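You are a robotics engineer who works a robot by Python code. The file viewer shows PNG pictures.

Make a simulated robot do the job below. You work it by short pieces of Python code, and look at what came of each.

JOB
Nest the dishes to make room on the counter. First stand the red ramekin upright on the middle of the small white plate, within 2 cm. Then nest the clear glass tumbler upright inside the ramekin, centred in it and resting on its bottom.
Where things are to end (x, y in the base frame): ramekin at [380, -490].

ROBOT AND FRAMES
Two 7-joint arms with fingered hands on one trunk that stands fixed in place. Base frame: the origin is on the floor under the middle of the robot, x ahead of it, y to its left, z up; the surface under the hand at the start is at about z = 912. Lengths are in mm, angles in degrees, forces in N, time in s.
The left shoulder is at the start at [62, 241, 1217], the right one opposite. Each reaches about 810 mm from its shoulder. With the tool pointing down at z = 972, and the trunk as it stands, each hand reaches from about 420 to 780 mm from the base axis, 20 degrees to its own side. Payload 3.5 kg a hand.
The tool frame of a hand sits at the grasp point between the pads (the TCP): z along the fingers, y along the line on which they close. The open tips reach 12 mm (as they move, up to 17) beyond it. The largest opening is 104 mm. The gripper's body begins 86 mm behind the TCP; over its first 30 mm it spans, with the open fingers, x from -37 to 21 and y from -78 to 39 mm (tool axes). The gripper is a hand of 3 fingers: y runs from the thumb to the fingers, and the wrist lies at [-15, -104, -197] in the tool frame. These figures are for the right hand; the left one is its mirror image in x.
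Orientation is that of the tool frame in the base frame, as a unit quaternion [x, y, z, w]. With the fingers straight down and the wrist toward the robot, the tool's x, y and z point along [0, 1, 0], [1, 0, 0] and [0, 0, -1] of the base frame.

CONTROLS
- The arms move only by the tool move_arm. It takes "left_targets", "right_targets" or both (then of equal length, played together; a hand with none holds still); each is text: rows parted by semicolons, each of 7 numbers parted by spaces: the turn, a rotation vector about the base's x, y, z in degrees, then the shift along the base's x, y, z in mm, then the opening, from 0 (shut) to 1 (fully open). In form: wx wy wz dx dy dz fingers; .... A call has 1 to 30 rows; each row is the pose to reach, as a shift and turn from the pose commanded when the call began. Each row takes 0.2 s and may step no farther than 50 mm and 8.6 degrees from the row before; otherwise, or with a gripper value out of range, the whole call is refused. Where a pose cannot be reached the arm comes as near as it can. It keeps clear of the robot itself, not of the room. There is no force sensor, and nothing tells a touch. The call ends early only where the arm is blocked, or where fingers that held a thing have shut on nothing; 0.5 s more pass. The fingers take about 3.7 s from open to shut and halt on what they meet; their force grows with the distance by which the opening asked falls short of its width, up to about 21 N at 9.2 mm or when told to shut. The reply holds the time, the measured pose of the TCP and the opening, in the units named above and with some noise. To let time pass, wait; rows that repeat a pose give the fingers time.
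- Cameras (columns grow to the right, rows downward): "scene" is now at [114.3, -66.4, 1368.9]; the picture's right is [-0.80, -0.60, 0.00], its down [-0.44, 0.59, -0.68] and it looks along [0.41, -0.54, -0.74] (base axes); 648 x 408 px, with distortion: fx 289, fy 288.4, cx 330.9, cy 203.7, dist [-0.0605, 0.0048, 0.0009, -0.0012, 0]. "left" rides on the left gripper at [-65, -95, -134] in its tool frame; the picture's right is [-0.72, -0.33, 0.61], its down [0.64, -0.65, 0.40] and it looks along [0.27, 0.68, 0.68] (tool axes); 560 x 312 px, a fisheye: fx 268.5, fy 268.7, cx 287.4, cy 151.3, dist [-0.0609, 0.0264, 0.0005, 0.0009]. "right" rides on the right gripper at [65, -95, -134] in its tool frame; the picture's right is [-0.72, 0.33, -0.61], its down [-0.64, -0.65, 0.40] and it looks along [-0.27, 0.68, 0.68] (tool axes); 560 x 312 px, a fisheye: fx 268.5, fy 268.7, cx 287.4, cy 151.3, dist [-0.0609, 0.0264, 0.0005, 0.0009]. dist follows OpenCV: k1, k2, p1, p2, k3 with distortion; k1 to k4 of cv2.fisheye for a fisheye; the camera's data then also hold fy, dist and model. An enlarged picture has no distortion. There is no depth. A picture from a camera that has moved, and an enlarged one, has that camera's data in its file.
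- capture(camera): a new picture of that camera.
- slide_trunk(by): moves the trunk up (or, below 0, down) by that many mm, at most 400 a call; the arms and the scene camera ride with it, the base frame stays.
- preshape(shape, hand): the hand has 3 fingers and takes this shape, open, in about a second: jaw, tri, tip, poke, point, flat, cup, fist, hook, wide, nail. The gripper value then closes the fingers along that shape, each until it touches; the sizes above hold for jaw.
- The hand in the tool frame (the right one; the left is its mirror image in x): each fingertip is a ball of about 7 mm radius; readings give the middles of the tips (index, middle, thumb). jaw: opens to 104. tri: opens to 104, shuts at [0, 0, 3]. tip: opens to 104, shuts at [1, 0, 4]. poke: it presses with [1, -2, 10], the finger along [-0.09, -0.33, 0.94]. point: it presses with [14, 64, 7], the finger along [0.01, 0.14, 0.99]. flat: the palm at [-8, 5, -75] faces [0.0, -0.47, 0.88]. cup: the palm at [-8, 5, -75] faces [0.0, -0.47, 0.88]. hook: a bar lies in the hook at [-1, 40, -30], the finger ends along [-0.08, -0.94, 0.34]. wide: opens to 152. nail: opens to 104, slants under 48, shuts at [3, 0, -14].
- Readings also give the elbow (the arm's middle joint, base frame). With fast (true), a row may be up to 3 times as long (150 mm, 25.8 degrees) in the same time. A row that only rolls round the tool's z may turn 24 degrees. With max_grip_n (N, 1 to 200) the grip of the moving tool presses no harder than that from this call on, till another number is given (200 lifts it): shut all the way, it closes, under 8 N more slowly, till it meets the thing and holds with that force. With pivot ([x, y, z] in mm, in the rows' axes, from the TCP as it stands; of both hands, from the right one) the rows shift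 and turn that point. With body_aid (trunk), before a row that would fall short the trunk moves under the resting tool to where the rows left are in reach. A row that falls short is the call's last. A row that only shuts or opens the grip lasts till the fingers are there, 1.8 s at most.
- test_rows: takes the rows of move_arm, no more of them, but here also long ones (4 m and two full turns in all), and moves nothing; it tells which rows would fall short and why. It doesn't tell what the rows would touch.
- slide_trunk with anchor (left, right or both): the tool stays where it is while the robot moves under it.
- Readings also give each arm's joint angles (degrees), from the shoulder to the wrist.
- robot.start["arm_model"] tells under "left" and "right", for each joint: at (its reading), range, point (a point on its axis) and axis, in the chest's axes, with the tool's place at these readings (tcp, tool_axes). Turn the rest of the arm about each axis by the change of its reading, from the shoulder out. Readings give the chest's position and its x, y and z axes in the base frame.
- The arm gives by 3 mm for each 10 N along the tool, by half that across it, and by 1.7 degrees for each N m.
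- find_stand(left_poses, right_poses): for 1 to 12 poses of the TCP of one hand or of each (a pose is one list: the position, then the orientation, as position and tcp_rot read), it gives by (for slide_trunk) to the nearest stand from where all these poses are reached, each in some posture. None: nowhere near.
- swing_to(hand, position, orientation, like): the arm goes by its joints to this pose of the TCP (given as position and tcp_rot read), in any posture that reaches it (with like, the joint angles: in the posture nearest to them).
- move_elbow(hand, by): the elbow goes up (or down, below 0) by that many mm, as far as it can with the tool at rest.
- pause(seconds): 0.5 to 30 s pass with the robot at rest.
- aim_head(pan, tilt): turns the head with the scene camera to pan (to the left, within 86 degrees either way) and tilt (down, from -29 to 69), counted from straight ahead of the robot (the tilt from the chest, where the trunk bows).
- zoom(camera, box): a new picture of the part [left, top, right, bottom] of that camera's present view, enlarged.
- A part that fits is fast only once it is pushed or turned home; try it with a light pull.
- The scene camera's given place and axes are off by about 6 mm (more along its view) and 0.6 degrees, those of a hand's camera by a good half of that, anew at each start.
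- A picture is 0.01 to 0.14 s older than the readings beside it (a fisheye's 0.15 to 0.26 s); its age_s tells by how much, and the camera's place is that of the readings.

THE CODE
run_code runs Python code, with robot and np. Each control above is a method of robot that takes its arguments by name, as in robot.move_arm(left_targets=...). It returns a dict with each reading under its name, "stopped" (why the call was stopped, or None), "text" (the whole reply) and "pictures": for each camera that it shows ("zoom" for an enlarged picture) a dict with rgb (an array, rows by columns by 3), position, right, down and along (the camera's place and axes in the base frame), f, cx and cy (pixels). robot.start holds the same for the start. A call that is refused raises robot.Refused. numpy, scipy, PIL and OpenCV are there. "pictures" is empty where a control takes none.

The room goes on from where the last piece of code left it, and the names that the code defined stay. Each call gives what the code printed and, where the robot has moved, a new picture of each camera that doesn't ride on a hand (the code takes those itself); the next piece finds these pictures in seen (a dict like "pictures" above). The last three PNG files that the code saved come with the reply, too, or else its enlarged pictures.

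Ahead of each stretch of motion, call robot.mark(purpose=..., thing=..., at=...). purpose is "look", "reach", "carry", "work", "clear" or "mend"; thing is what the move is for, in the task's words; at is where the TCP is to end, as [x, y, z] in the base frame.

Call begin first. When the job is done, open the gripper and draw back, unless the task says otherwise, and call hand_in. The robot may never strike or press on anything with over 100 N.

Request:
begin()

```text
The code runs in /workdir/runs/start0.
clock: 0.0
left_position: [550.6, -13.8, 1270.9]
left_tcp_rot: [0.707, 0.707, 0.0, 0.0]
left_opening: 103.7
left_shape: jaw
left_fingertips: [[-6.0, 58.0, 3.7], [11.0, 59.4, 4.1], [-0.4, -59.2, 0.8]]
left_joint angles: [104.0, -7.6, -42.4, 65.9, 36.4, -115.2, 47.2]
left_elbow: [352.4, 179.4, 1275.5]
right_position: [298.5, -450.2, 1266.3]
right_tcp_rot: [0.708, 0.707, 0.001, 0.0]
right_opening: 103.6
right_shape: jaw
right_fingertips: [[5.9, 58.2, 2.5], [-10.8, 58.6, 4.0], [-0.6, -58.4, 1.7]]
right_joint angles: [57.2, 129.6, -20.4, 115.5, 124.7, -72.2, 7.8]
right_elbow: [-64.6, -477.6, 1354.4]
trunk travel left (down, up): [-314.0, 440.0]
chest position: [42.6, 0.4, 1219.6]
chest axes: [[0.9932, -0.0002, -0.1167], [0.0002, 1.0, 0.0], [0.1167, 0.0, 0.9932]]
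head pan, tilt: [-53.0, 47.5]
at 0 s; pictures: scene
```

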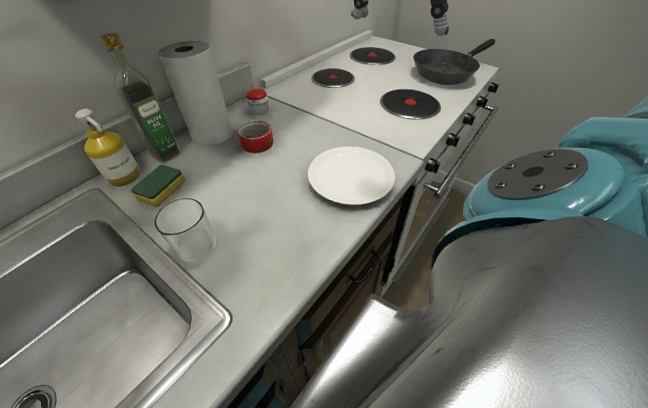

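```python
from PIL import Image
import cv2, json
print(robot.start.keys())
print(robot.start['arm_model'])
s=robot.start['pictures']['scene']
print({k:v for k,v in s.items() if k!='rgb'})
z1=robot.zoom(camera='scene',box=[215,80,305,170])
z2=robot.zoom(camera='scene',box=[135,180,235,280])
z3=robot.zoom(camera='scene',box=[295,120,410,235])
for z in (z1,z2,z3):
    p=z['pictures']['zoom']; print(p['rgb'].shape,{k:v for k,v in p.items() if k!='rgb'})
```

```text
dict_keys(['stopped', 'text', 'clock', 'left_position', 'left_tcp_rot', 'left_opening', 'left_shape', 'left_fingertips', 'left_joint angles', 'left_elbow', 'right_position', 'right_tcp_rot', 'right_opening', 'right_shape', 'right_fingertips', 'right_joint angles', 'right_elbow', 'trunk travel left (down, up)', 'chest position', 'chest axes', 'head pan, tilt', 'pictures', 'arm_model'])
{'left': {'at': [103.97, -7.62, -42.4, 65.9, 36.39, -115.17, 47.2], 'range': [[-66.0, 170.0], [-23.0, 147.0], [-147.0, 147.0], [2.0, 144.0], [-164.0, 164.0], [-115.0, 115.0], [-172.0, 172.0]], 'point': [[20.0, 173.5, 0.0], [20.0, 240.5, 0.0], [107.0, 228.5, 21.7], [302.5, 181.3, 92.1], [344.3, 126.5, 155.5], [372.8, 0.8, 294.1], [410.8, 0.8, 254.3]], 'axis': [[0.0, -1.0, 0.0], [-0.2414, 0.0, 0.9704], [-0.9619, 0.1325, -0.2393], [0.0678, -0.732, -0.678], [-0.1509, 0.6642, -0.7322], [-0.5306, -0.6793, -0.5069], [-0.6908, -0.0001, 0.7231]], 'slides': [False, False, False, False, False, False, False], 'tcp': [499.5, -14.3, 110.4], 'tool_axes': [[0.0, 1.0, 0.0001], [0.9932, 0.0, 0.1165], [0.1165, 0.0001, -0.9932]]}, 'right': {'at': [57.2, 129.63, -20.44, 115.45, 124.69, -72.23, 7.85], 'range': [[-66.0, 170.0], [-23.0, 147.0], [-147.0, 147.0], [2.0, 144.0], [-164.0, 164.0], [-115.0, 115.0], [-172.0, 172.0]], 'point': [[20.0, -173.5, 0.0],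 [20.0, -240.5, 0.0], [-28.5, -310.2, 31.3], [-120.6, -479.2, 122.7], [-45.9, -490.4, 178.0], [123.1, -465.8, 259.6], [161.1, -465.8, 219.8]], 'axis': [[0.0, -1.0, 0.0], [-0.5417, 0.0, -0.8405], [-0.5362, -0.7701, 0.3456], [-0.4174, 0.5977, 0.6845], [0.8929, 0.1298, 0.4311], [0.0988, -0.9907, 0.0938], [0.6908, 0.0004, -0.7231]], 'slides': [False, False, False, False, False, False, False], 'tcp': [249.8, -450.6, 75.9], 'tool_axes': [[-0.0001, 1.0, 0.0005], [0.9932, 0.0, 0.1165], [0.1165, 0.0005, -0.9932]]}}
{'position': array([ 114.3,  -66.4, 1368.9]), 'right': array([-0.7983, -0.6023,  0.    ]), 'down': array([-0.4441,  0.5886, -0.6755]), 'along': array([ 0.4069, -0.5393, -0.7373]), 'f': 289.0, 'cx': 330.9, 'cy': 203.7, 'fy': 288.4, 'dist': array([-0.0605,  0.0048,  0.0009, -0.0012,  0.    ]), 'model': 'radial', 'age_s': 0.028}
(411, 648, 3) {'position': array([ 114.3,  -66.4, 1368.9]), 'right': array([-0.7983, -0.6023,  0.    ]), 'down': array([-0.4441,  0.5886, -0.6755]), 'along': array([ 0.4069, -0.5393, -0.7373]), 'f': 1277.4, 'cx': 642.7, 'cy': 559.9, 'age_s': 0.028}
(411, 648, 3) {'position': array([ 114.3,  -66.4, 1368.9]), 'right': array([-0.7983, -0.6023,  0.    ]), 'down': array([-0.4441,  0.5886, -0.6755]), 'along': array([ 0.4069, -0.5393, -0.7373]), 'f': 1149.4, 'cx': 917.2, 'cy': 97.6, 'age_s': 0.028}
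(411, 648, 3) {'position': array([ 114.3,  -66.4, 1368.9]), 'right': array([-0.7983, -0.6023,  0.    ]), 'down': array([-0.4441,  0.5886, -0.6755]), 'along': array([ 0.4069, -0.5393, -0.7373]), 'f': 1019.9, 'cx': 246.3, 'cy': 299.4, 'age_s': 0.028}
at 0 s; pictures: 002_zoom.png, 003_zoom.png, 004_zoom.png
```

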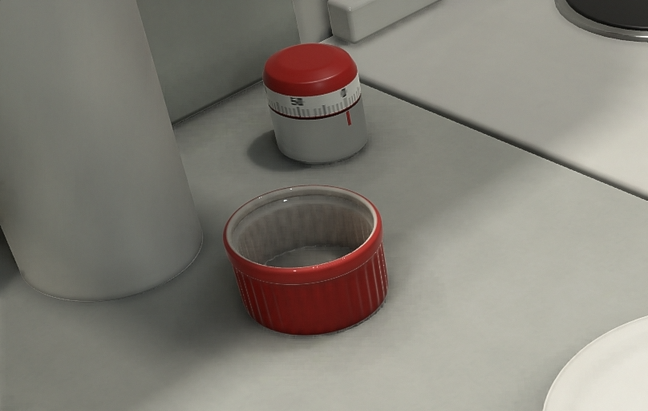

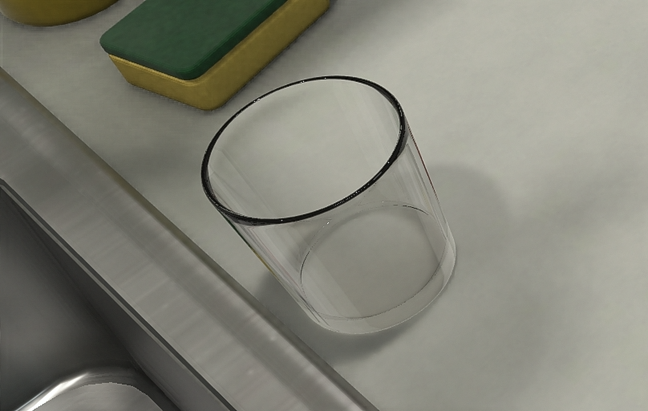

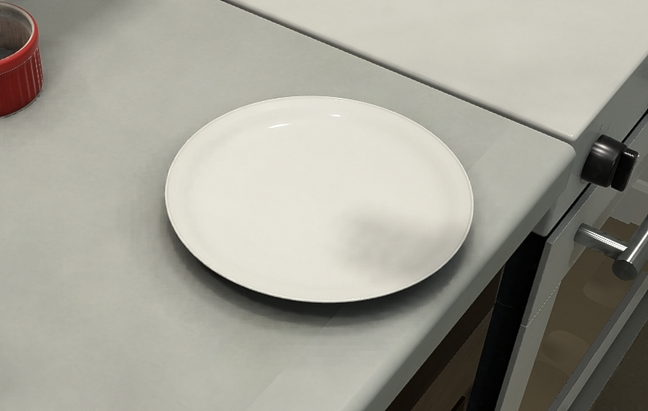

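```python
cl=robot.capture(camera='left')['pictures']['left']
cr=robot.capture(camera='right')['pictures']['right']
for n,p in (('l',cl),('r',cr)):
    print({k:v for k,v in p.items() if k!='rgb'})
    Image.fromarray(p['rgb']).resize((1120,624),Image.LANCZOS).save(n+'.png')
```

```text
{'position': array([ 456.7,  -78.3, 1404.6]), 'right': array([-0.3263, -0.7185, -0.6142]), 'down': array([-0.6519,  0.6416, -0.4042]), 'along': array([ 0.6845,  0.2685, -0.6778]), 'f': 268.5, 'cx': 287.4, 'cy': 151.3, 'fy': 268.7, 'dist': array([-0.0609,  0.0264,  0.0005,  0.0009]), 'model': 'fisheye', 'age_s': 0.164}
{'position': array([ 204.9, -384.9, 1400.9]), 'right': array([ 0.326 , -0.72  ,  0.6126]), 'down': array([-0.6529, -0.6401, -0.4049]), 'along': array([ 0.6837, -0.268 , -0.6788]), 'f': 268.5, 'cx': 287.4, 'cy': 151.3, 'fy': 268.7, 'dist': array([-0.0609,  0.0264,  0.0005,  0.0009]), 'model': 'fisheye', 'age_s': 0.19}
at 0 s; pictures: l.png, r.png
```

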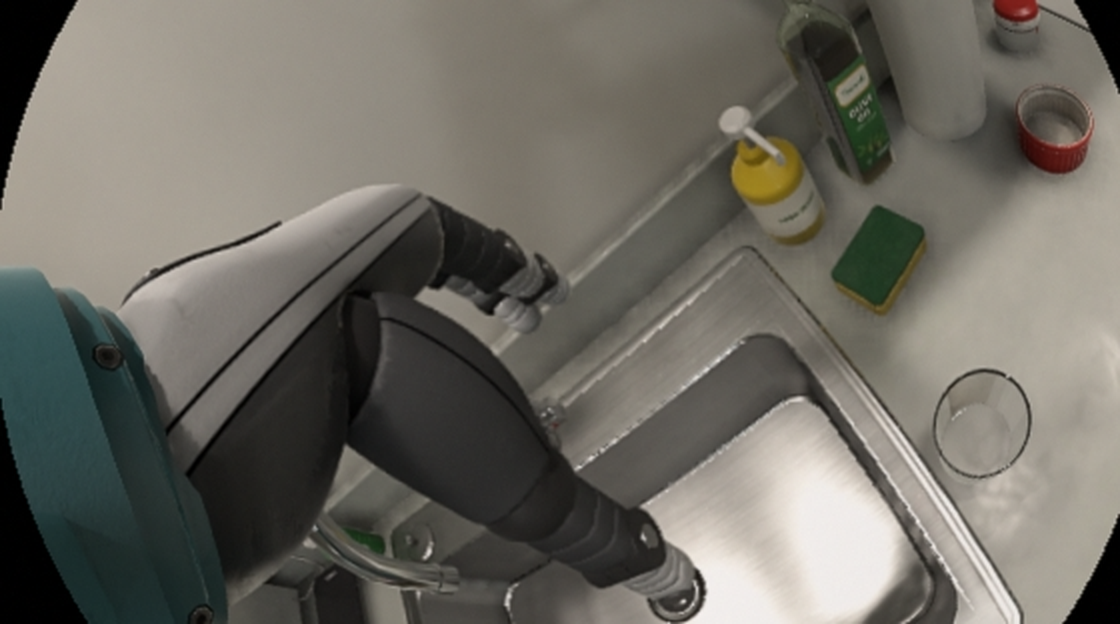

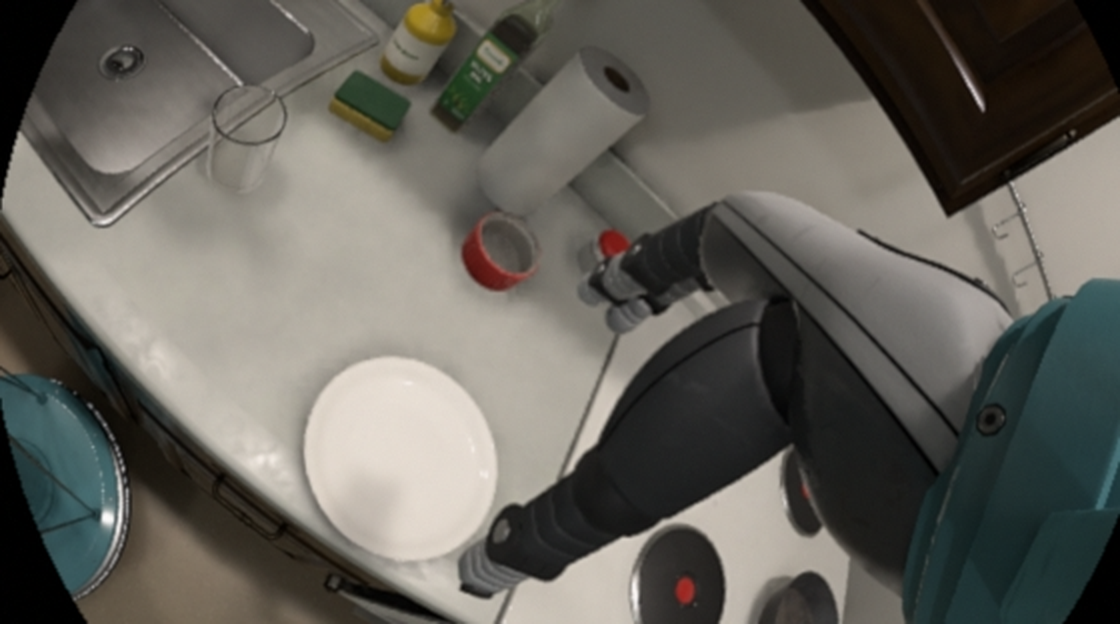

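```python
def Z(cam,box,name=None):
    p=robot.zoom(camera=cam,box=box)['pictures']['zoom']
    if name: Image.fromarray(p['rgb']).save(name+'.png')
    return p
def info(p): print(p['rgb'].shape,{k:v for k,v in p.items() if k!='rgb'})
rR=Z('right',[220,95,280,155],'rR'); rG=Z('right',[90,35,160,105],'rG'); rP=Z('right',[140,170,260,290],'rP')
for p in (rR,rG,rP): info(p)
```

```text
(560, 560, 3) {'position': array([ 204.9, -384.9, 1400.9]), 'right': array([ 0.326 , -0.72  ,  0.6126]), 'down': array([-0.6529, -0.6401, -0.4049]), 'along': array([ 0.6837, -0.268 , -0.6788]), 'f': 2089.1, 'cx': 582.3, 'cy': 493.9, 'age_s': 0.19}
(560, 560, 3) {'position': array([ 204.9, -384.9, 1400.9]), 'right': array([ 0.326 , -0.72  ,  0.6126]), 'down': array([-0.6529, -0.6401, -0.4049]), 'along': array([ 0.6837, -0.268 , -0.6788]), 'f': 1087.2, 'cx': 1134.0, 'cy': 718.1, 'age_s': 0.19}
(560, 560, 3) {'position': array([ 204.9, -384.9, 1400.9]), 'right': array([ 0.326 , -0.72  ,  0.6126]), 'down': array([-0.6529, -0.6401, -0.4049]), 'along': array([ 0.6837, -0.268 , -0.6788]), 'f': 918.4, 'cx': 654.2, 'cy': -60.0, 'age_s': 0.19}
at 0 s; pictures: rR.png, rG.png, rP.png
```

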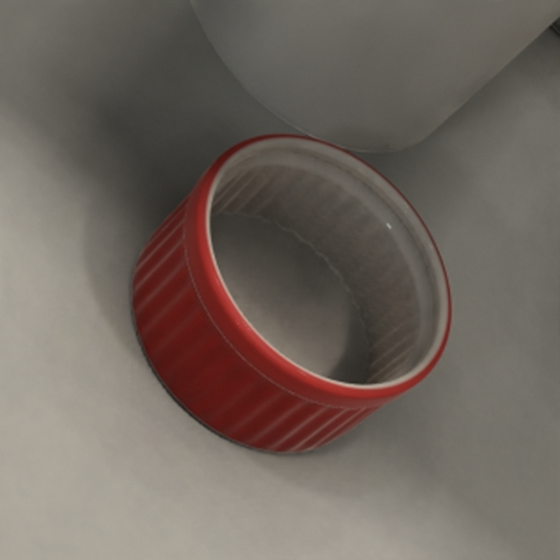

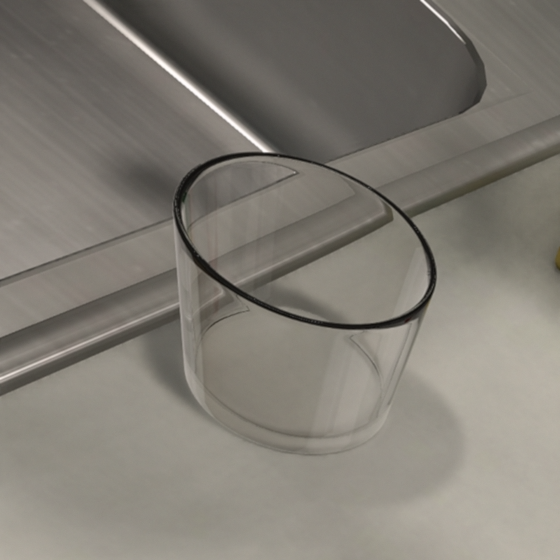

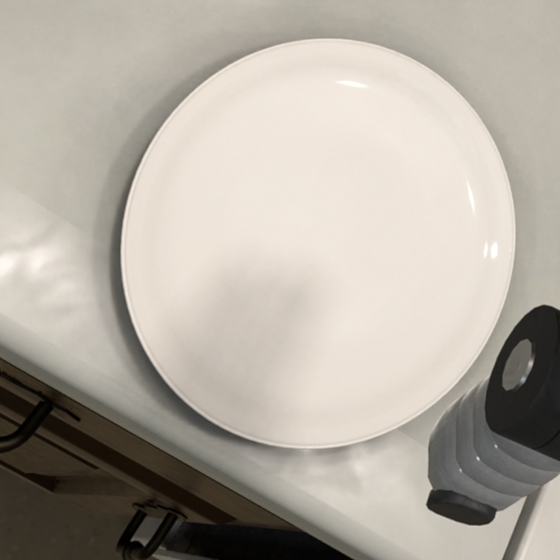

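```python
lR=Z('left',[495,35,559,95],'lR'); lG=Z('left',[455,175,525,245],'lG')
for p in (lR,lG): info(p)
sR,sG,sP=[z['pictures']['zoom'] for z in (z1,z2,z3)]
```

```text
(560, 560, 3) {'position': array([ 456.7,  -78.3, 1404.6]), 'right': array([-0.3263, -0.7185, -0.6142]), 'down': array([-0.6519,  0.6416, -0.4042]), 'along': array([ 0.6845,  0.2685, -0.6778]), 'f': 300.9, 'cx': -85.4, 'cy': 645.0, 'age_s': 0.164}
(560, 560, 3) {'position': array([ 456.7,  -78.3, 1404.6]), 'right': array([-0.3263, -0.7185, -0.6142]), 'down': array([-0.6519,  0.6416, -0.4042]), 'along': array([ 0.6845,  0.2685, -0.6778]), 'f': 855.1, 'cx': -635.6, 'cy': -0.8, 'age_s': 0.164}
at 0 s; pictures: lR.png, lG.png
```

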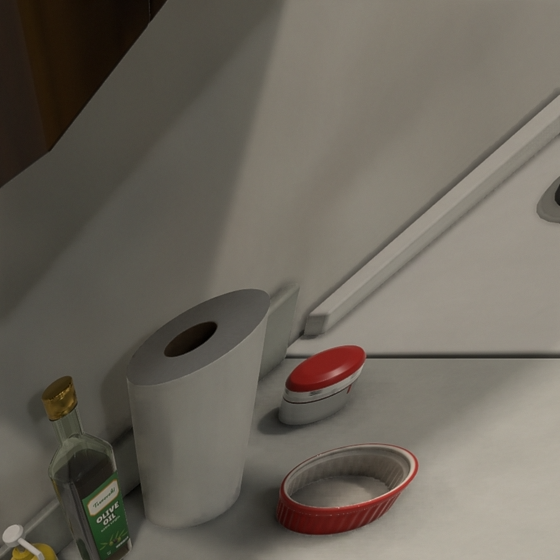

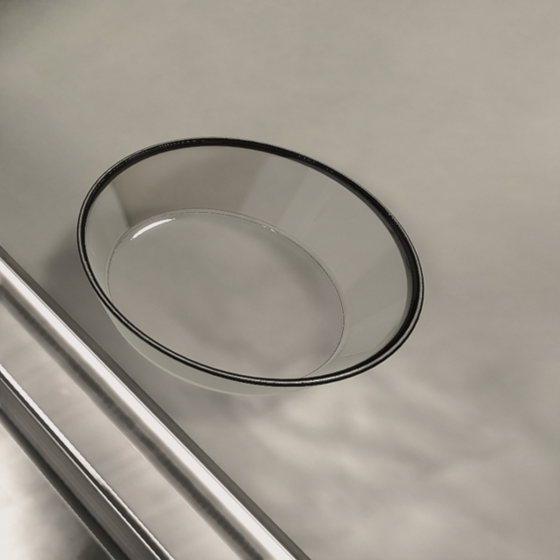

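```python
from scipy.optimize import least_squares
from scipy.spatial.transform import Rotation as Rot
def ray(p,u,v):
    if p.get('model')=='fisheye':
        K=np.array([[p['f'],0,p['cx']],[0,p['fy'],p['cy']],[0,0,1]])
        x,y=cv2.fisheye.undistortPoints(np.array([[[u,v]]],float),K,np.array(p['dist']))[0,0]
    elif p.get('model')=='radial':
        K=np.array([[p['f'],0,p['cx']],[0,p['fy'],p['cy']],[0,0,1]])
        x,y=cv2.undistortPoints(np.array([[[u,v]]],float),K,np.array(p['dist']))[0,0]
    else: x,y=(u-p['cx'])/p['f'],(v-p['cy'])/p['f']
    d=p['right']*x+p['down']*y+p['along']; return d/np.linalg.norm(d)
def onz(p,u,v,z):
    d=ray(p,u,v); return p['position']+d*(z-p['position'][2])/d[2]
def proj(p,P):
    P=np.atleast_2d(P)-p['position']
    c=np.stack([P@p['right'],P@p['down'],P@p['along']],1)
    if p.get('model') in('fisheye','radial'):
        K=np.array([[p['f'],0,p['cx']],[0,p['fy'],p['cy']],[0,0,1]])
        if p['model']=='fisheye': return cv2.fisheye.projectPoints(c[None],np.zeros(3),np.zeros(3),K,np.array(p['dist']))[0][0]
        return cv2.projectPoints(c,np.zeros(3),np.zeros(3),K,np.array(p['dist']))[0][:,0]
    return np.stack([p['cx']+p['f']*c[:,0]/c[:,2],p['cy']+p['f']*c[:,1]/c[:,2]],1)
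def circ(x,y,z,r,n=360):
    t=np.linspace(0,2*np.pi,n); return np.stack([x+r*np.cos(t),y+r*np.sin(t),z+0*t],1)
def fitc(obs,x0,z=None):
    def res(q):
        zz=q[3] if z is None else z
        return [np.linalg.norm(onz(p,u,v,zz)[:2]-q[:2])-q[2] for p,pts in obs for u,v in pts]
    r=least_squares(res,x0 if z is None else x0[:3]); return r.x.round(1),np.sqrt(np.mean(r.fun**2)).round(2)
oR=[(sR,[(223,238),(305,184),(383,222),(250,200),(360,196),(232,215)]),(rR,[(275,134),(451,310),(210,165),(370,167),(420,220),(430,370)]),(lR,[(418,463),(376,444),(278,497),(320,455)])]
oRin=[(sR,[(228,235),(305,186),(377,220),(300,267),(340,258),(255,261)]),(rR,[(206,215),(280,138),(446,305),(370,388),(300,366),(240,310),(410,213)]),(lR,[(284,490),(415,463),(320,509),(370,500),(376,446)])]
oG=[(sG,[(201,175),(330,75),(408,130),(265,224),(350,200),(250,99),(380,86),(220,211)]),(rG,[(173,208),(250,151),(437,275),(350,329),(250,301),(350,174),(200,265),(410,320)]),(lG,[(77,230),(215,137),(425,285),(290,386),(150,345),(350,180),(120,161),(390,356)])]
oP=[(sP,[(165,195),(310,96),(474,205),(325,302),(200,129),(430,133),(210,267),(430,277)]),(rP,[(121,255),(330,38),(516,230),(300,448),(180,108),(450,86),(180,397),(440,397)])]
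for n,o,x0 in(('ram outer',oR,[600,-480,45,960]),('ram in',oRin,[600,-480,40,960]),('glass',oG,[470,-180,40,990]),('plate',oP,[380,-490,90,930])):
    f=fitc(o,x0);print(n,f)
    for oo in o: print('   ',fitc([oo],x0,f[0][3]))
oRb=[(sR,[(250,315),(280,331),(310,335),(350,327),(380,306)]),(rR,[(133,315),(160,378),(220,434),(290,455)]),(lR,[(280,524),(310,535),(350,529),(380,515)])]
oGb=[(sG,[(320,323),(360,334),(410,320),(445,290),(456,260)]),(rG,[(187,380),(220,422),(270,449),(320,455),(370,440)]),(lG,[(150,360),(200,386),(260,396)])]
for n,o,x0 in(('ram base',oRb,[600,-480,45,912]),('glass base',oGb,[470,-180,40,912])):
    f=fitc(o,x0);print(n,f, fitc(o,x0,912))
```

```text
ram outer (array([ 652.3, -453.4,   45.2,  957.9]), np.float64(1.76))
    (array([ 653.2, -456.4,   44.8]), np.float64(1.04))
    (array([ 652.8, -453.3,   44.5]), np.float64(0.18))
    (array([ 652. , -449.9,   46.2]), np.float64(0.57))
ram in (array([ 651.6, -453.3,   41.6,  960.2]), np.float64(1.58))
    (array([ 650.9, -455.9,   41.7]), np.float64(0.33))
    (array([ 651.7, -453.3,   41.7]), np.float64(0.36))
    (array([ 652.2, -450.9,   41.9]), np.float64(0.82))
glass (array([ 501.2, -156.5,   39.8, 1006.2]), np.float64(1.47))
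    (array([ 500.3, -158.5,   40.1]), np.float64(0.73))
    (array([ 502. , -156.7,   40.1]), np.float64(0.33))
    (array([ 501. , -154. ,   39.5]), np.float64(0.17))
plate (array([ 375.3, -488.1,   98.3,  935. ]), np.float64(0.9))
    (array([ 374.7, -488.3,   98.3]), np.float64(0.83))
    (array([ 376. , -487.8,   98.2]), np.float64(0.61))
ram base (array([ 653.9, -455. ,   42.5,  913. ]), np.float64(1.36)) (array([ 654.4, -455.4,   42.2]), np.float64(1.38))
glass base (array([ 499.9, -156.9,   35.4,  918. ]), np.float64(1.38)) (array([ 501.6, -156. ,   33.9]), np.float64(1.81))
at 0 s; pictures: none, as the robot has not moved
```

```python
oT=[(sR,[(20,278),(50,295),(90,301),(140,292),(180,274),(203,240)]),(lR,[(145,515),(180,528),(220,516),(240,492)]),(rR,[(220,62),(260,105),(320,140),(380,152),(420,143)])]
print('towel base',fitc(oT,[750,-380,55,912]),fitc(oT,[750,-380,55,912],913))
oTt=[(lR,[(127,375),(200,304),(255,289),(270,303),(220,356),(150,386)]),(s,[(159,52),(185,41),(210,45),(185,57)]),(cr,[(290,28),(300,23),(324,50),(317,59),(297,45)])]
print('towel top',fitc(oTt,[750,-380,55,1150]))
print('timer',fitc([(sR,[(277,148),(300,162),(330,165),(360,152),(368,138)]),(lR,[(280,418),(300,425),(335,416),(350,402)])],[780,-540,30,912],913))
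oRi=[(sR,[(240,236),(305,197),(366,220),(270,206),(340,201)]),(rR,[(215,205),(285,160),(350,187),(405,250),(422,315)])]
print('ram inner step',fitc(oRi,[652,-453,40,950]))
oRf=[(sR,[(270,258),(290,247),(315,244),(340,248)]),(rR,[(218,212),(260,218),(310,243),(350,286),(369,340),(366,375)])]
print('ram floor',fitc(oRf,[652,-453,36,920]))
for zz in (916,918,920,922): print(zz,fitc(oRf[1:],[652,-453,36,920],zz))
def overlay(p,curves,name,sc=2):
    im=cv2.resize(p['rgb'],None,fx=sc,fy=sc,interpolation=cv2.INTER_CUBIC)
    for C,col in curves:
        for u,v in proj(p,C):
            if abs(u)<1e4 and abs(v)<1e4: cv2.circle(im,(int((u+.5)*sc),int((v+.5)*sc)),1,col,-1)
    Image.fromarray(im).save(name+'.png')
def Q(yaw,tilt=0):
    R0=Rot.from_matrix(np.array([[0,1,0],[1,0,0],[0,0,-1]]).T)
    return Rot.from_euler('z',yaw,degrees=True)*Rot.from_euler('y',-tilt,degrees=True)*R0
for yaw in (0,-20,-35,-50,-70):
    q=list(Q(yaw).as_quat())
    print(yaw,[robot.find_stand(right_poses=[list(P)+q])['text'] for P in ([652,-453,935],[652,-453,1020],[376,-488,945],[501,-156,980])])
rR2=Z('right',[228,103,272,147],'rR2')
rW=Z('right',[330,0,560,150],'rW')
```

```text
towel base (array([ 787.1, -408.7,   55.6,  914.9]), np.float64(1.23)) (array([ 788.7, -409.5,   55.3]), np.float64(1.33))
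towel top (array([ 785.7, -408.8,   55.7, 1142.2]), np.float64(3.69))
timer (array([ 778. , -579.4,   30.9]), np.float64(1.24))
ram inner step (array([ 647.3, -452. ,   36.1,  959.1]), np.float64(0.48))
ram floor (array([ 653.8, -453.6,   36. ,  923.3]), np.float64(0.87))
916 (array([ 659. , -454.5,   37.7]), np.float64(0.4))
918 (array([ 657.1, -454.2,   37.6]), np.float64(0.39))
920 (array([ 655.2, -453.9,   37.4]), np.float64(0.39))
922 (array([ 653.3, -453.6,   37.2]), np.float64(0.39))
0 ['by: -200.0', 'by: -100.0', 'by: 0.0', 'by: 0.0']
-20 ['by: -200.0', 'by: -100.0', 'by: 0.0', 'by: 0.0']
-35 ['by: -200.0', 'by: -200.0', 'by: 0.0', 'by: 0.0']
-50 ['by: -200.0', 'by: -200.0', 'by: 0.0', 'by: 0.0']
-70 ['by: -300.0', 'by: -200.0', 'by: 0.0', 'by: 0.0']
at 0 s; pictures: scene, rR2.png, rW.png
```

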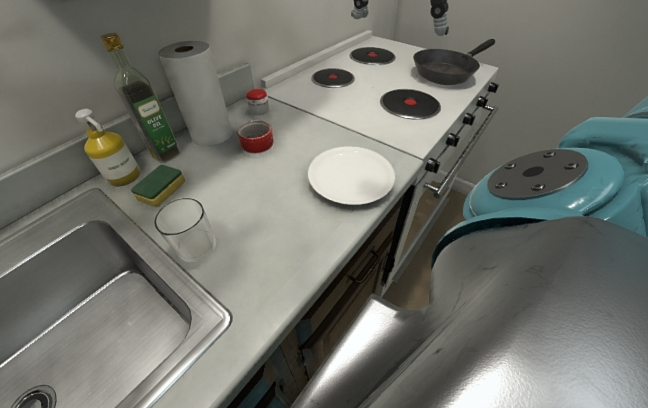

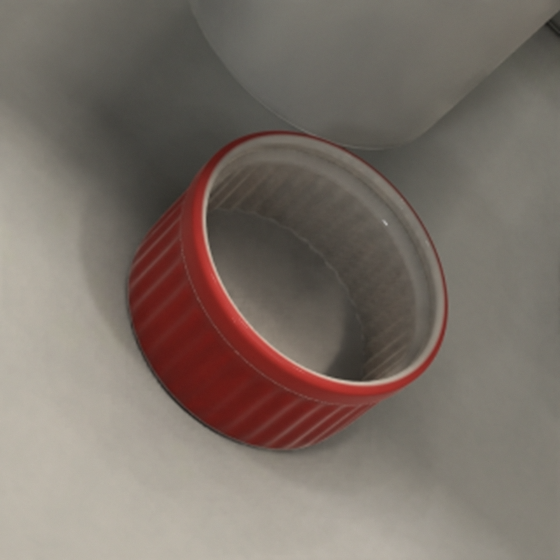

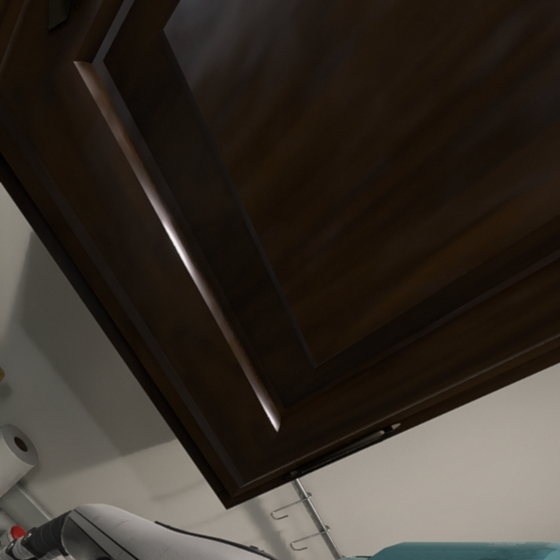

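```python
# cabinet lower front edge: line along y
def xz(p,u,v):
    d=ray(p,u,v); return p['position'][[0,2]],d[[0,2]]/np.linalg.norm(d[[0,2]])
print(xz(rW,226,509),xz(rW,0,183),xz(lR,52,150),xz(lR,0,187))
def tri(obs):
    A=np.zeros((3,3));b=np.zeros(3)
    for p,u,v in obs:
        d=ray(p,u,v);M=np.eye(3)-np.outer(d,d);A+=M;b+=M@p['position']
    X=np.linalg.solve(A,b)
    return X.round(1),[np.linalg.norm(np.cross(X-p['position'],ray(p,u,v))).round(1) for p,u,v in obs]
print(tri([(rW,226,509),(lR,52,150)]))
print('counter edge',onz(s,215,400,912),onz(s,420,165,912))
P0=np.array(robot.start['right_position']);R0=Rot.from_quat(robot.start['right_tcp_rot'])
def row(P,R,g,Pc,Rc):
    w=(R*Rc.inv()).as_rotvec(degrees=True);d=np.array(P)-Pc
    return ' '.join('%.3f'%a for a in [*w,*d,g])
for yaw in (0,-20,-35,-50):
  for tilt in (0,8):
    rows=[row(P,Q(yaw,tilt),1,P0,R0) for P in([600,-453,1080],[652,-453,1000],[652,-453,935],[652,-453,1000],[376,-488,1000],[376,-488,945])]
    print(yaw,tilt,robot.test_rows(right_targets=';'.join(rows))['text'])
```

```text
(array([ 204.9, 1400.9]), array([ 0.99821443, -0.0597324 ])) (array([ 204.9, 1400.9]), array([ 0.99846704, -0.05534962])) (array([ 456.7, 1404.6]), array([ 0.98376442, -0.17946465])) (array([ 456.7, 1404.6]), array([ 0.98900365, -0.14789111]))
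(array([ 274.2, -192.3, 1410.4]), [np.float64(197.7), np.float64(197.7)])
counter edge [274.28707444 -18.94665032 912.        ] [ 269.10336831 -636.74120468  912.        ]
0 0 every row is in reach
right fingertips at the last pose, as now bent (base frame): [[434.0, -482.0, 941.0], [435.0, -499.0, 940.0], [317.0, -488.0, 943.0]]
0 8 every row is in reach
right fingertips at the last pose, as now bent (base frame): [[434.0, -482.0, 949.0], [435.0, -499.0, 949.0], [318.0, -488.0, 934.0]]
-20 0 every row is in reach
right fingertips at the last pose, as now bent (base frame): [[433.0, -502.0, 941.0], [428.0, -519.0, 940.0], [321.0, -468.0, 943.0]]
-20 8 every row is in reach
right fingertips at the last pose, as now bent (base frame): [[433.0, -502.0, 949.0], [428.0, -519.0, 949.0], [322.0, -469.0, 934.0]]
-35 0 every row is in reach
right fingertips at the last pose, as now bent (base frame): [[427.0, -517.0, 941.0], [419.0, -531.0, 940.0], [328.0, -455.0, 943.0]]
-35 8 every row is in reach
right fingertips at the last pose, as now bent (base frame): [[427.0, -517.0, 949.0], [419.0, -531.0, 949.0], [329.0, -455.0, 934.0]]
-50 0 every row is in reach
right fingertips at the last pose, as now bent (base frame): [[418.0, -529.0, 941.0], [406.0, -541.0, 940.0], [338.0, -443.0, 943.0]]
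-50 8 every row is in reach
right fingertips at the last pose, as now bent (base frame): [[418.0, -529.0, 949.0], [406.0, -541.0, 949.0], [339.0, -444.0, 934.0]]
at 0 s; pictures: scene
```

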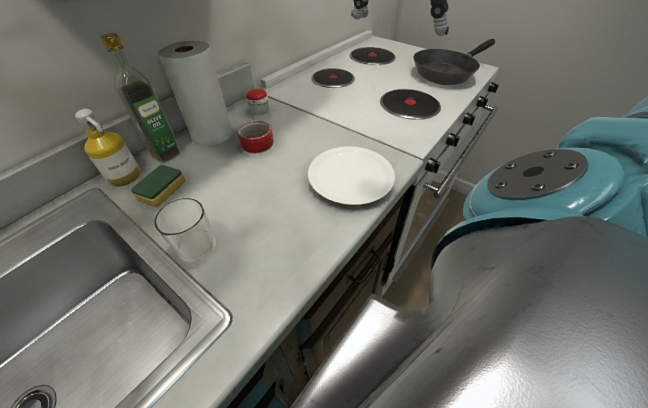

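```python
sH=Z('scene',[320,0,480,40],'sH');info(sH)
def T(P,R,pts): return np.array(P)+R.apply(pts)
cur=[(T(P0,R0,circ(-1.5,0,-20,45)),(255,0,0)),(T(P0,R0,circ(-1.5,0,3,43.5)),(0,255,0)),(T(P0,R0,np.array(robot.start['right_fingertips'])),(255,255,0))]
overlay(sH,cur,'sHo')
```

```text
(411, 648, 3) {'position': array([ 114.3,  -66.4, 1368.9]), 'right': array([-0.7983, -0.6023,  0.    ]), 'down': array([-0.4441,  0.5886, -0.6755]), 'along': array([ 0.4069, -0.5393, -0.7373]), 'f': 1111.8, 'cx': 42.6, 'cy': 909.3, 'age_s': 0.028}
at 0 s; pictures: sH.png, sHo.png
```

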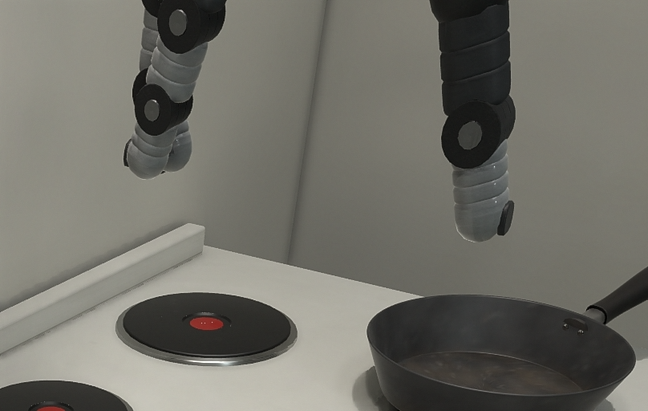

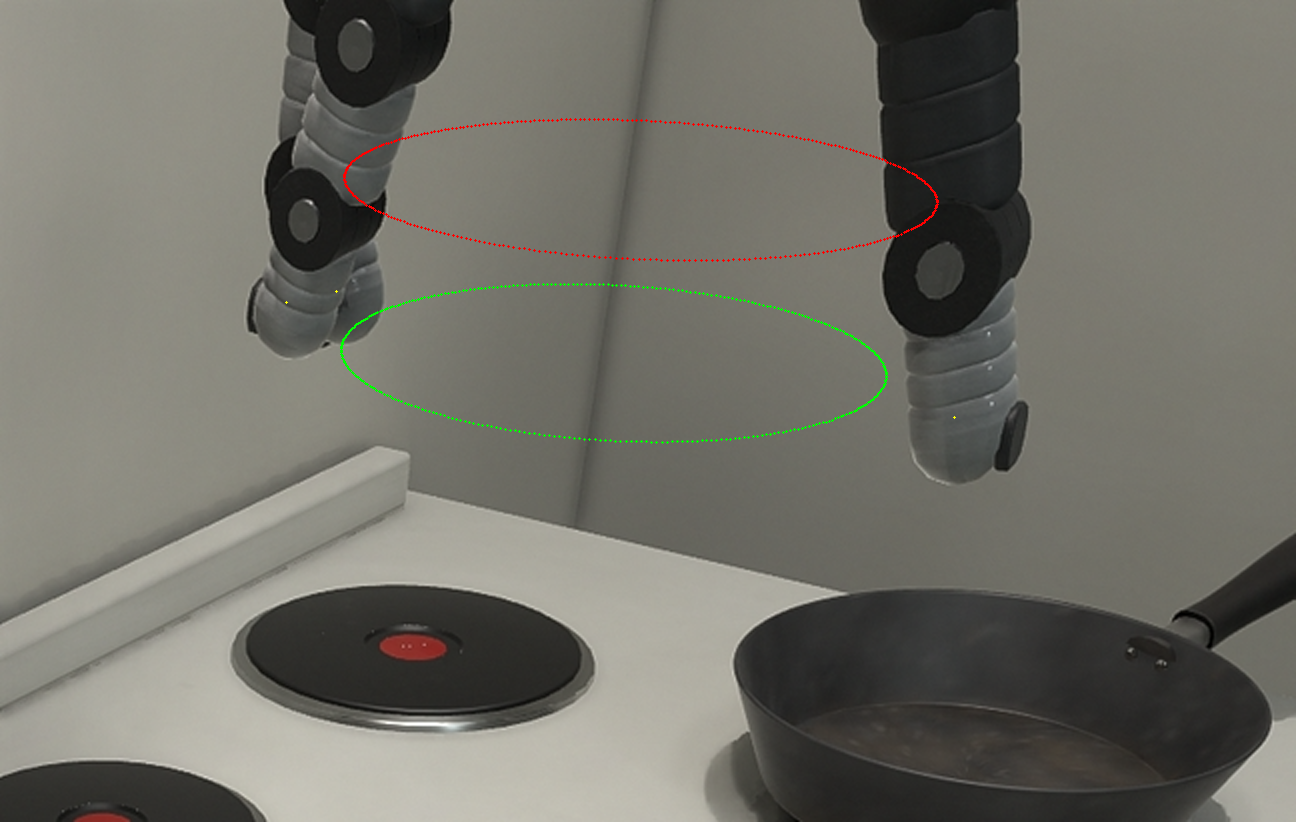

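```python
from scipy.spatial.transform import Slerp
from math import comb
Pc=P0.copy();Rc=R0;gc=1.0
def bez(ctrl,n,ease=True):
    ctrl=np.array(ctrl,float);k=len(ctrl)-1;t=np.linspace(0,1,600)
    B=sum(comb(k,i)*((1-t)**(k-i)*t**i)[:,None]*ctrl[i] for i in range(k+1))
    L=np.r_[0,np.cumsum(np.linalg.norm(np.diff(B,axis=0),axis=1))]
    u=np.arange(1,n+1)/n
    if ease: u=0.8*(0.5-0.5*np.cos(np.pi*u))+0.2*u
    return np.stack([np.interp(u*L[-1],L,B[:,j]) for j in range(3)],1),u
def plan(ctrl,R1,g1,n,ra=0,rb=1,ga=0,gb=1):
    pts,u=bez([Pc]+list(ctrl),n)
    sl=Slerp([0,1],Rot.concatenate([Rc,R1]))
    return [(p,sl(float(np.clip((a-ra)/(rb-ra),0,1))),gc+(g1-gc)*float(np.clip((a-ga)/(gb-ga),0,1))) for p,a in zip(pts,u)]
def txt(pl): return ';'.join(row(p,R,g,Pc,Rc) for p,R,g in pl)
def go(pl,**kw):
    global Pc,Rc,gc,last
    last=robot.move_arm(right_targets=txt(pl),**kw)
    Pc,Rc,gc=np.array(pl[-1][0],float),pl[-1][1],pl[-1][2]
    print('stopped',last['stopped'],'cmd',Pc.round(1))
    for k in last:
        if k.startswith('right_') or k in('clock','chest position'): print(' ',k,last[k])
    return last
pl=plan([[470,-451,1140],[653,-452,1070],[653.3,-452,992]],Q(-30),1,15,0,0.75)
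t=robot.test_rows(right_targets=txt(pl));print(t['text'])
if 'every row' in t['text']:
    robot.mark(purpose='reach',thing='red ramekin',at=[653,-452,947])
    go(pl)
    c1=robot.capture(camera='right');h1=c1['pictures']['right']
    overlay(h1,[(circ(652.6,-453.3,959,45,90),(0,255,0)),(circ(652.6,-453.3,913,42.5,90),(0,255,255))],'h1')
```

```text
every row is in reach
right fingertips at the last pose, as now bent (base frame): [[707.0, -476.0, 988.0], [699.0, -491.0, 987.0], [603.0, -423.0, 990.0]]
stopped None cmd [ 653.3 -452.   992. ]
  clock 3.4
  right_position [654.0, -453.0, 991.5]
  right_tcp_rot [0.866, 0.501, 0.0, -0.001]
  right_opening 103.8
  right_shape jaw
  right_fingertips [[5.9, 58.2, 2.5], [-10.8, 58.6, 4.0], [-0.6, -58.4, 1.7]]
  right_joint angles [-59.4, 141.9, 30.8, 63.1, 95.9, -37.3, 57.9]
  right_elbow [299.0, -413.7, 1295.2]
  chest position [42.6, 0.3, 1219.6]
at 3 s; pictures: scene, h1.png
```

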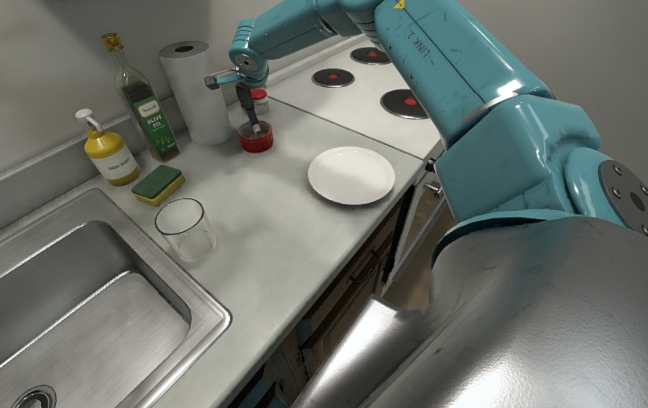

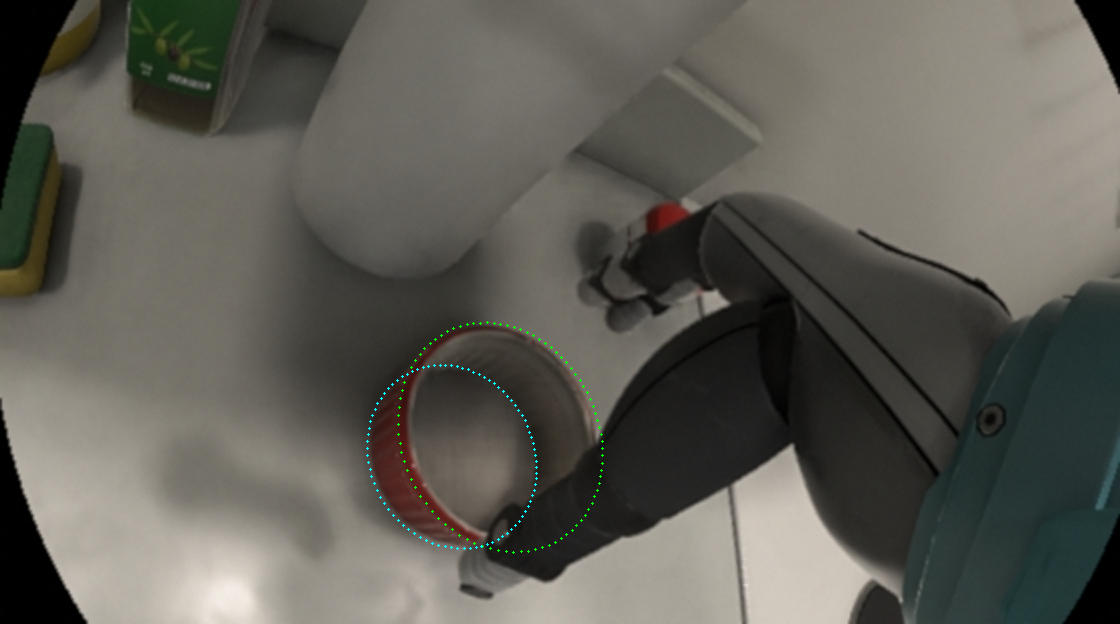

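```python
hz1=Z('right',[178,152,310,284]);info(hz1)
overlay(hz1,[(circ(652.6,-453.3,958,44.7,120),(0,255,0)),(circ(652.6,-453.3,913,42.5,120),(0,255,255)),(circ(652.6,-453.3,959.5,41.7,120),(255,255,0))],'hz1')
```

```text
(560, 560, 3) {'position': array([ 604.6, -349.3, 1126. ]), 'right': array([-0.0755, -0.7864,  0.6131]), 'down': array([-0.8857, -0.2295, -0.4036]), 'along': array([ 0.4581, -0.5735, -0.6791]), 'f': 951.2, 'cx': 467.4, 'cy': -2.5, 'age_s': 0.174}
at 3 s; pictures: hz1.png
```

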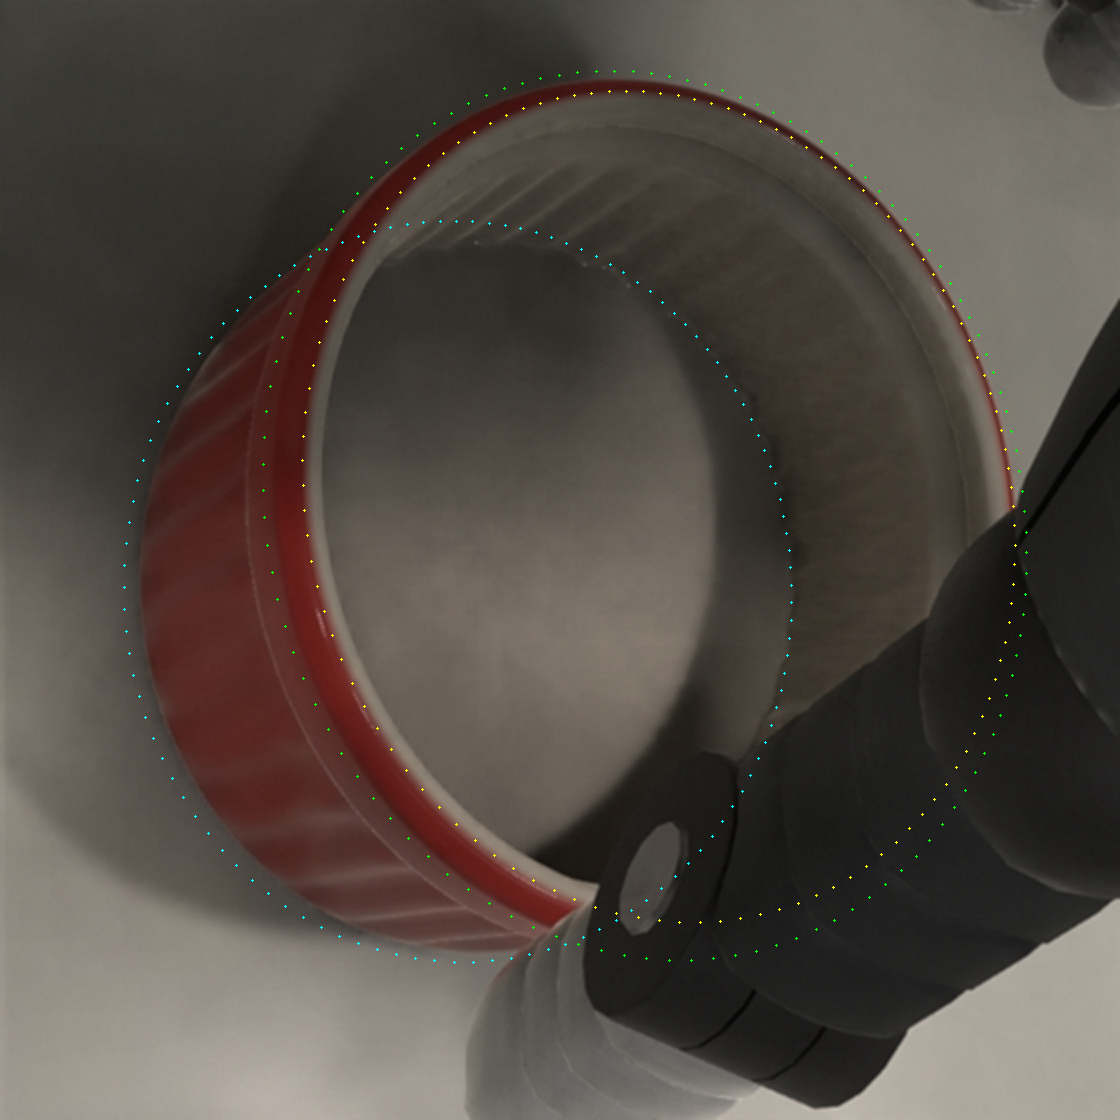

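```python
pl=plan([[652.8,-451.4,946.5]],Q(-30),1,5)
pl.append((pl[-1][0],pl[-1][1],0.0))
go(pl,max_grip_n=12)
h2=robot.capture(camera='right')['pictures']['right']
overlay(h2,[(circ(652.6,-453.3,959.5,41.7,90),(255,255,0)),(circ(652.6,-453.3,913,41,90),(0,255,255))],'h2')
s2=Z('scene',[215,80,305,170],'s2')
```

```text
stopped None cmd [ 652.8 -451.4  946.5]
  clock 6.2
  right_position [652.9, -452.0, 945.4]
  right_tcp_rot [0.866, 0.501, 0.0, -0.001]
  right_opening 83.7
  right_shape jaw
  right_fingertips [[5.5, 49.5, 5.0], [-12.0, 49.3, 4.4], [0.2, -49.0, 3.0]]
  right_joint angles [-65.0, 143.2, 29.7, 61.5, 93.1, -32.6, 62.6]
  right_elbow [306.9, -411.6, 1271.5]
  chest position [42.7, 0.4, 1219.6]
at 6 s; pictures: scene, h2.png, s2.png
```

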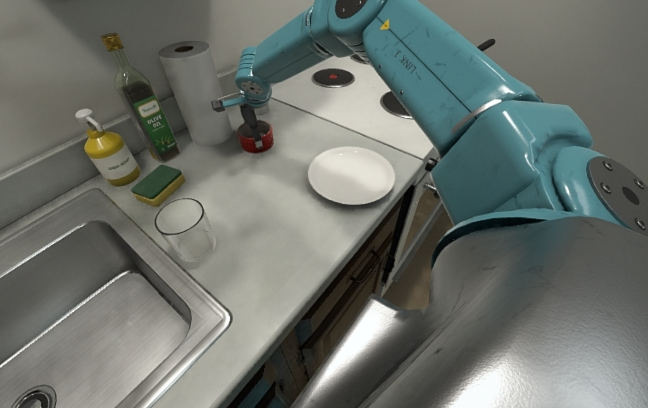

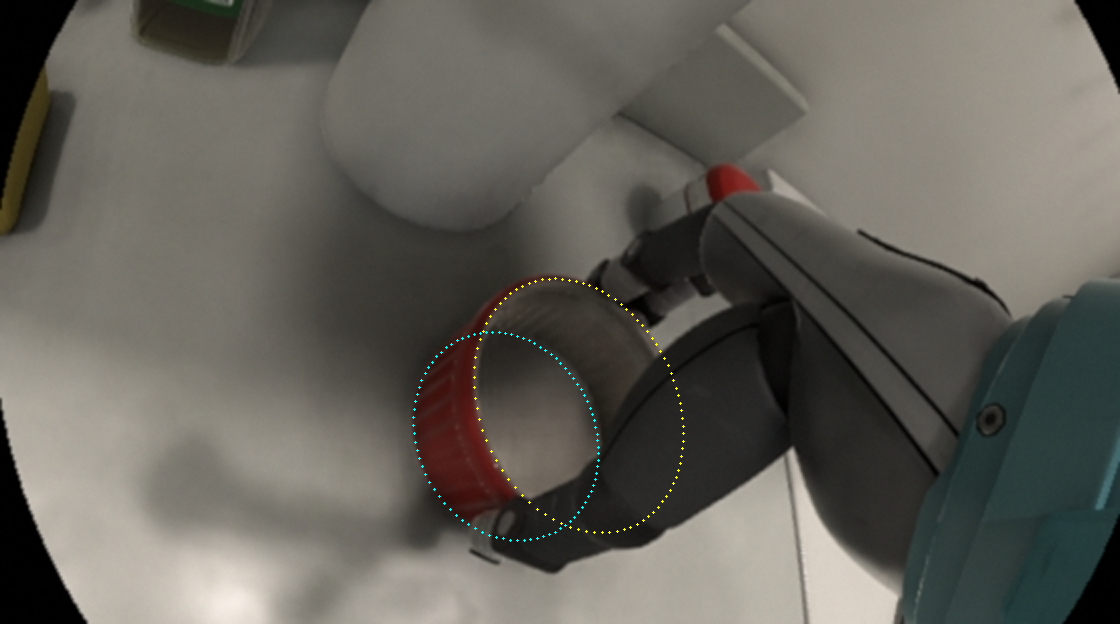

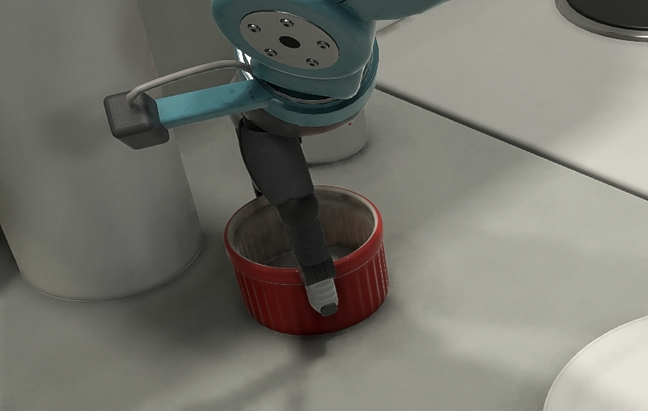

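```python
gr=last
pl=plan([[652.8,-451.4,1030],[376.5,-486.5,1040],[376.5,-486.5,972]],Q(0),0,16,0.2,0.85)
t=robot.test_rows(right_targets=txt(pl));print(t['text'])
if 'every row' in t['text']:
    robot.mark(purpose='carry',thing='red ramekin',at=[376.5,-486.5,952])
    go(pl)
    c3=robot.capture(camera='right');h3=c3['pictures']['right']
    def pose(r): return np.array(r['right_position']),Rot.from_quat(r['right_tcp_rot'])
    def carry(C,a,b):
        Pa,Ra=pose(a);Pb,Rb=pose(b); return Pb+(Rb*Ra.inv()).apply(C-Pa)
    cv=[(carry(circ(652.6,-453.3,959.5,41.7,90),gr,c3),(255,255,0)),(carry(circ(652.6,-453.3,913,41,90),gr,c3),(0,255,255)),(circ(375.7,-488,935,98.3,120),(0,0,255))]
    overlay(h3,cv,'h3')
    s3=Z('scene',[295,120,410,235]);overlay(s3,cv,'s3')
```

```text
every row is in reach
right fingertips at the last pose, as now bent (base frame): [[427.0, -481.0, 967.0], [426.0, -498.0, 967.0], [329.0, -487.0, 969.0]]
stopped None cmd [ 376.5 -486.5  972. ]
  clock 9.9
  right_position [376.1, -487.4, 971.1]
  right_tcp_rot [0.707, 0.708, 0.0, -0.001]
  right_opening 83.1
  right_shape jaw
  right_fingertips [[5.5, 49.5, 5.0], [-12.0, 49.3, 4.4], [0.2, -49.0, 3.0]]
  right_joint angles [22.6, 117.0, -48.3, 120.2, 77.3, -17.0, 31.6]
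  right_elbow [49.0, -517.8, 1337.4]
  chest position [42.7, 0.3, 1219.4]
Traceback (most recent call last):
  File "code12", line 12, in <module>
    cv=[(carry(circ(652.6,-453.3,959.5,41.7,90),gr,c3),(255,255,0)),(carry(circ(652.6,-453.3,913,41,90),gr,c3),(0,255,255)),(circ(375.7,-488,935,98.3,120),(0,0,255))]
         ~~~~~^^^^^^^^^^^^^^^^^^^^^^^^^^^^^^^^^^^^^^^^
  File "code12", line 11, in carry
    Pa,Ra=pose(a);Pb,Rb=pose(b); return Pb+(Rb*Ra.inv()).apply(C-Pa)
                        ~~~~^^^
  File "code12", line 9, in pose
    def pose(r): return np.array(r['right_position']),Rot.from_quat(r['right_tcp_rot'])
                                 ~^^^^^^^^^^^^^^^^^^
KeyError: 'right_position'
at 10 s; pictures: scene
```

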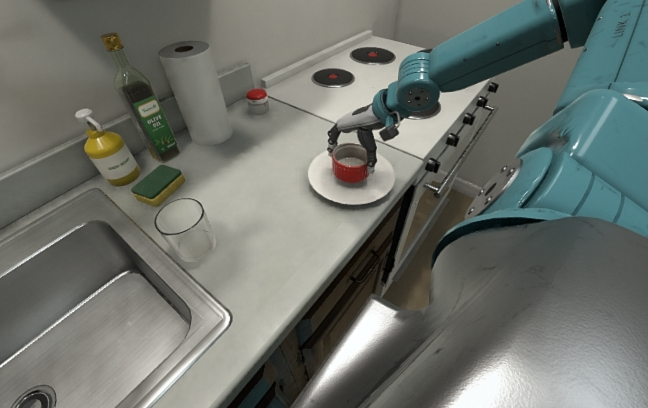

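```python
c3=last
cv=[(carry(circ(652.6,-453.3,959.5,41.7,90),gr,c3),(255,255,0)),(carry(circ(652.6,-453.3,913,41,90),gr,c3),(0,255,255)),(circ(375.7,-488,935,98.3,120),(0,0,255))]
overlay(h3,cv,'h3')
s3=Z('scene',[295,120,410,235]);overlay(s3,cv,'s3')
hz3=Z('right',[150,110,340,300]);overlay(hz3,cv,'hz3')
```

```text
at 10 s; pictures: h3.png, s3.png, hz3.png
```

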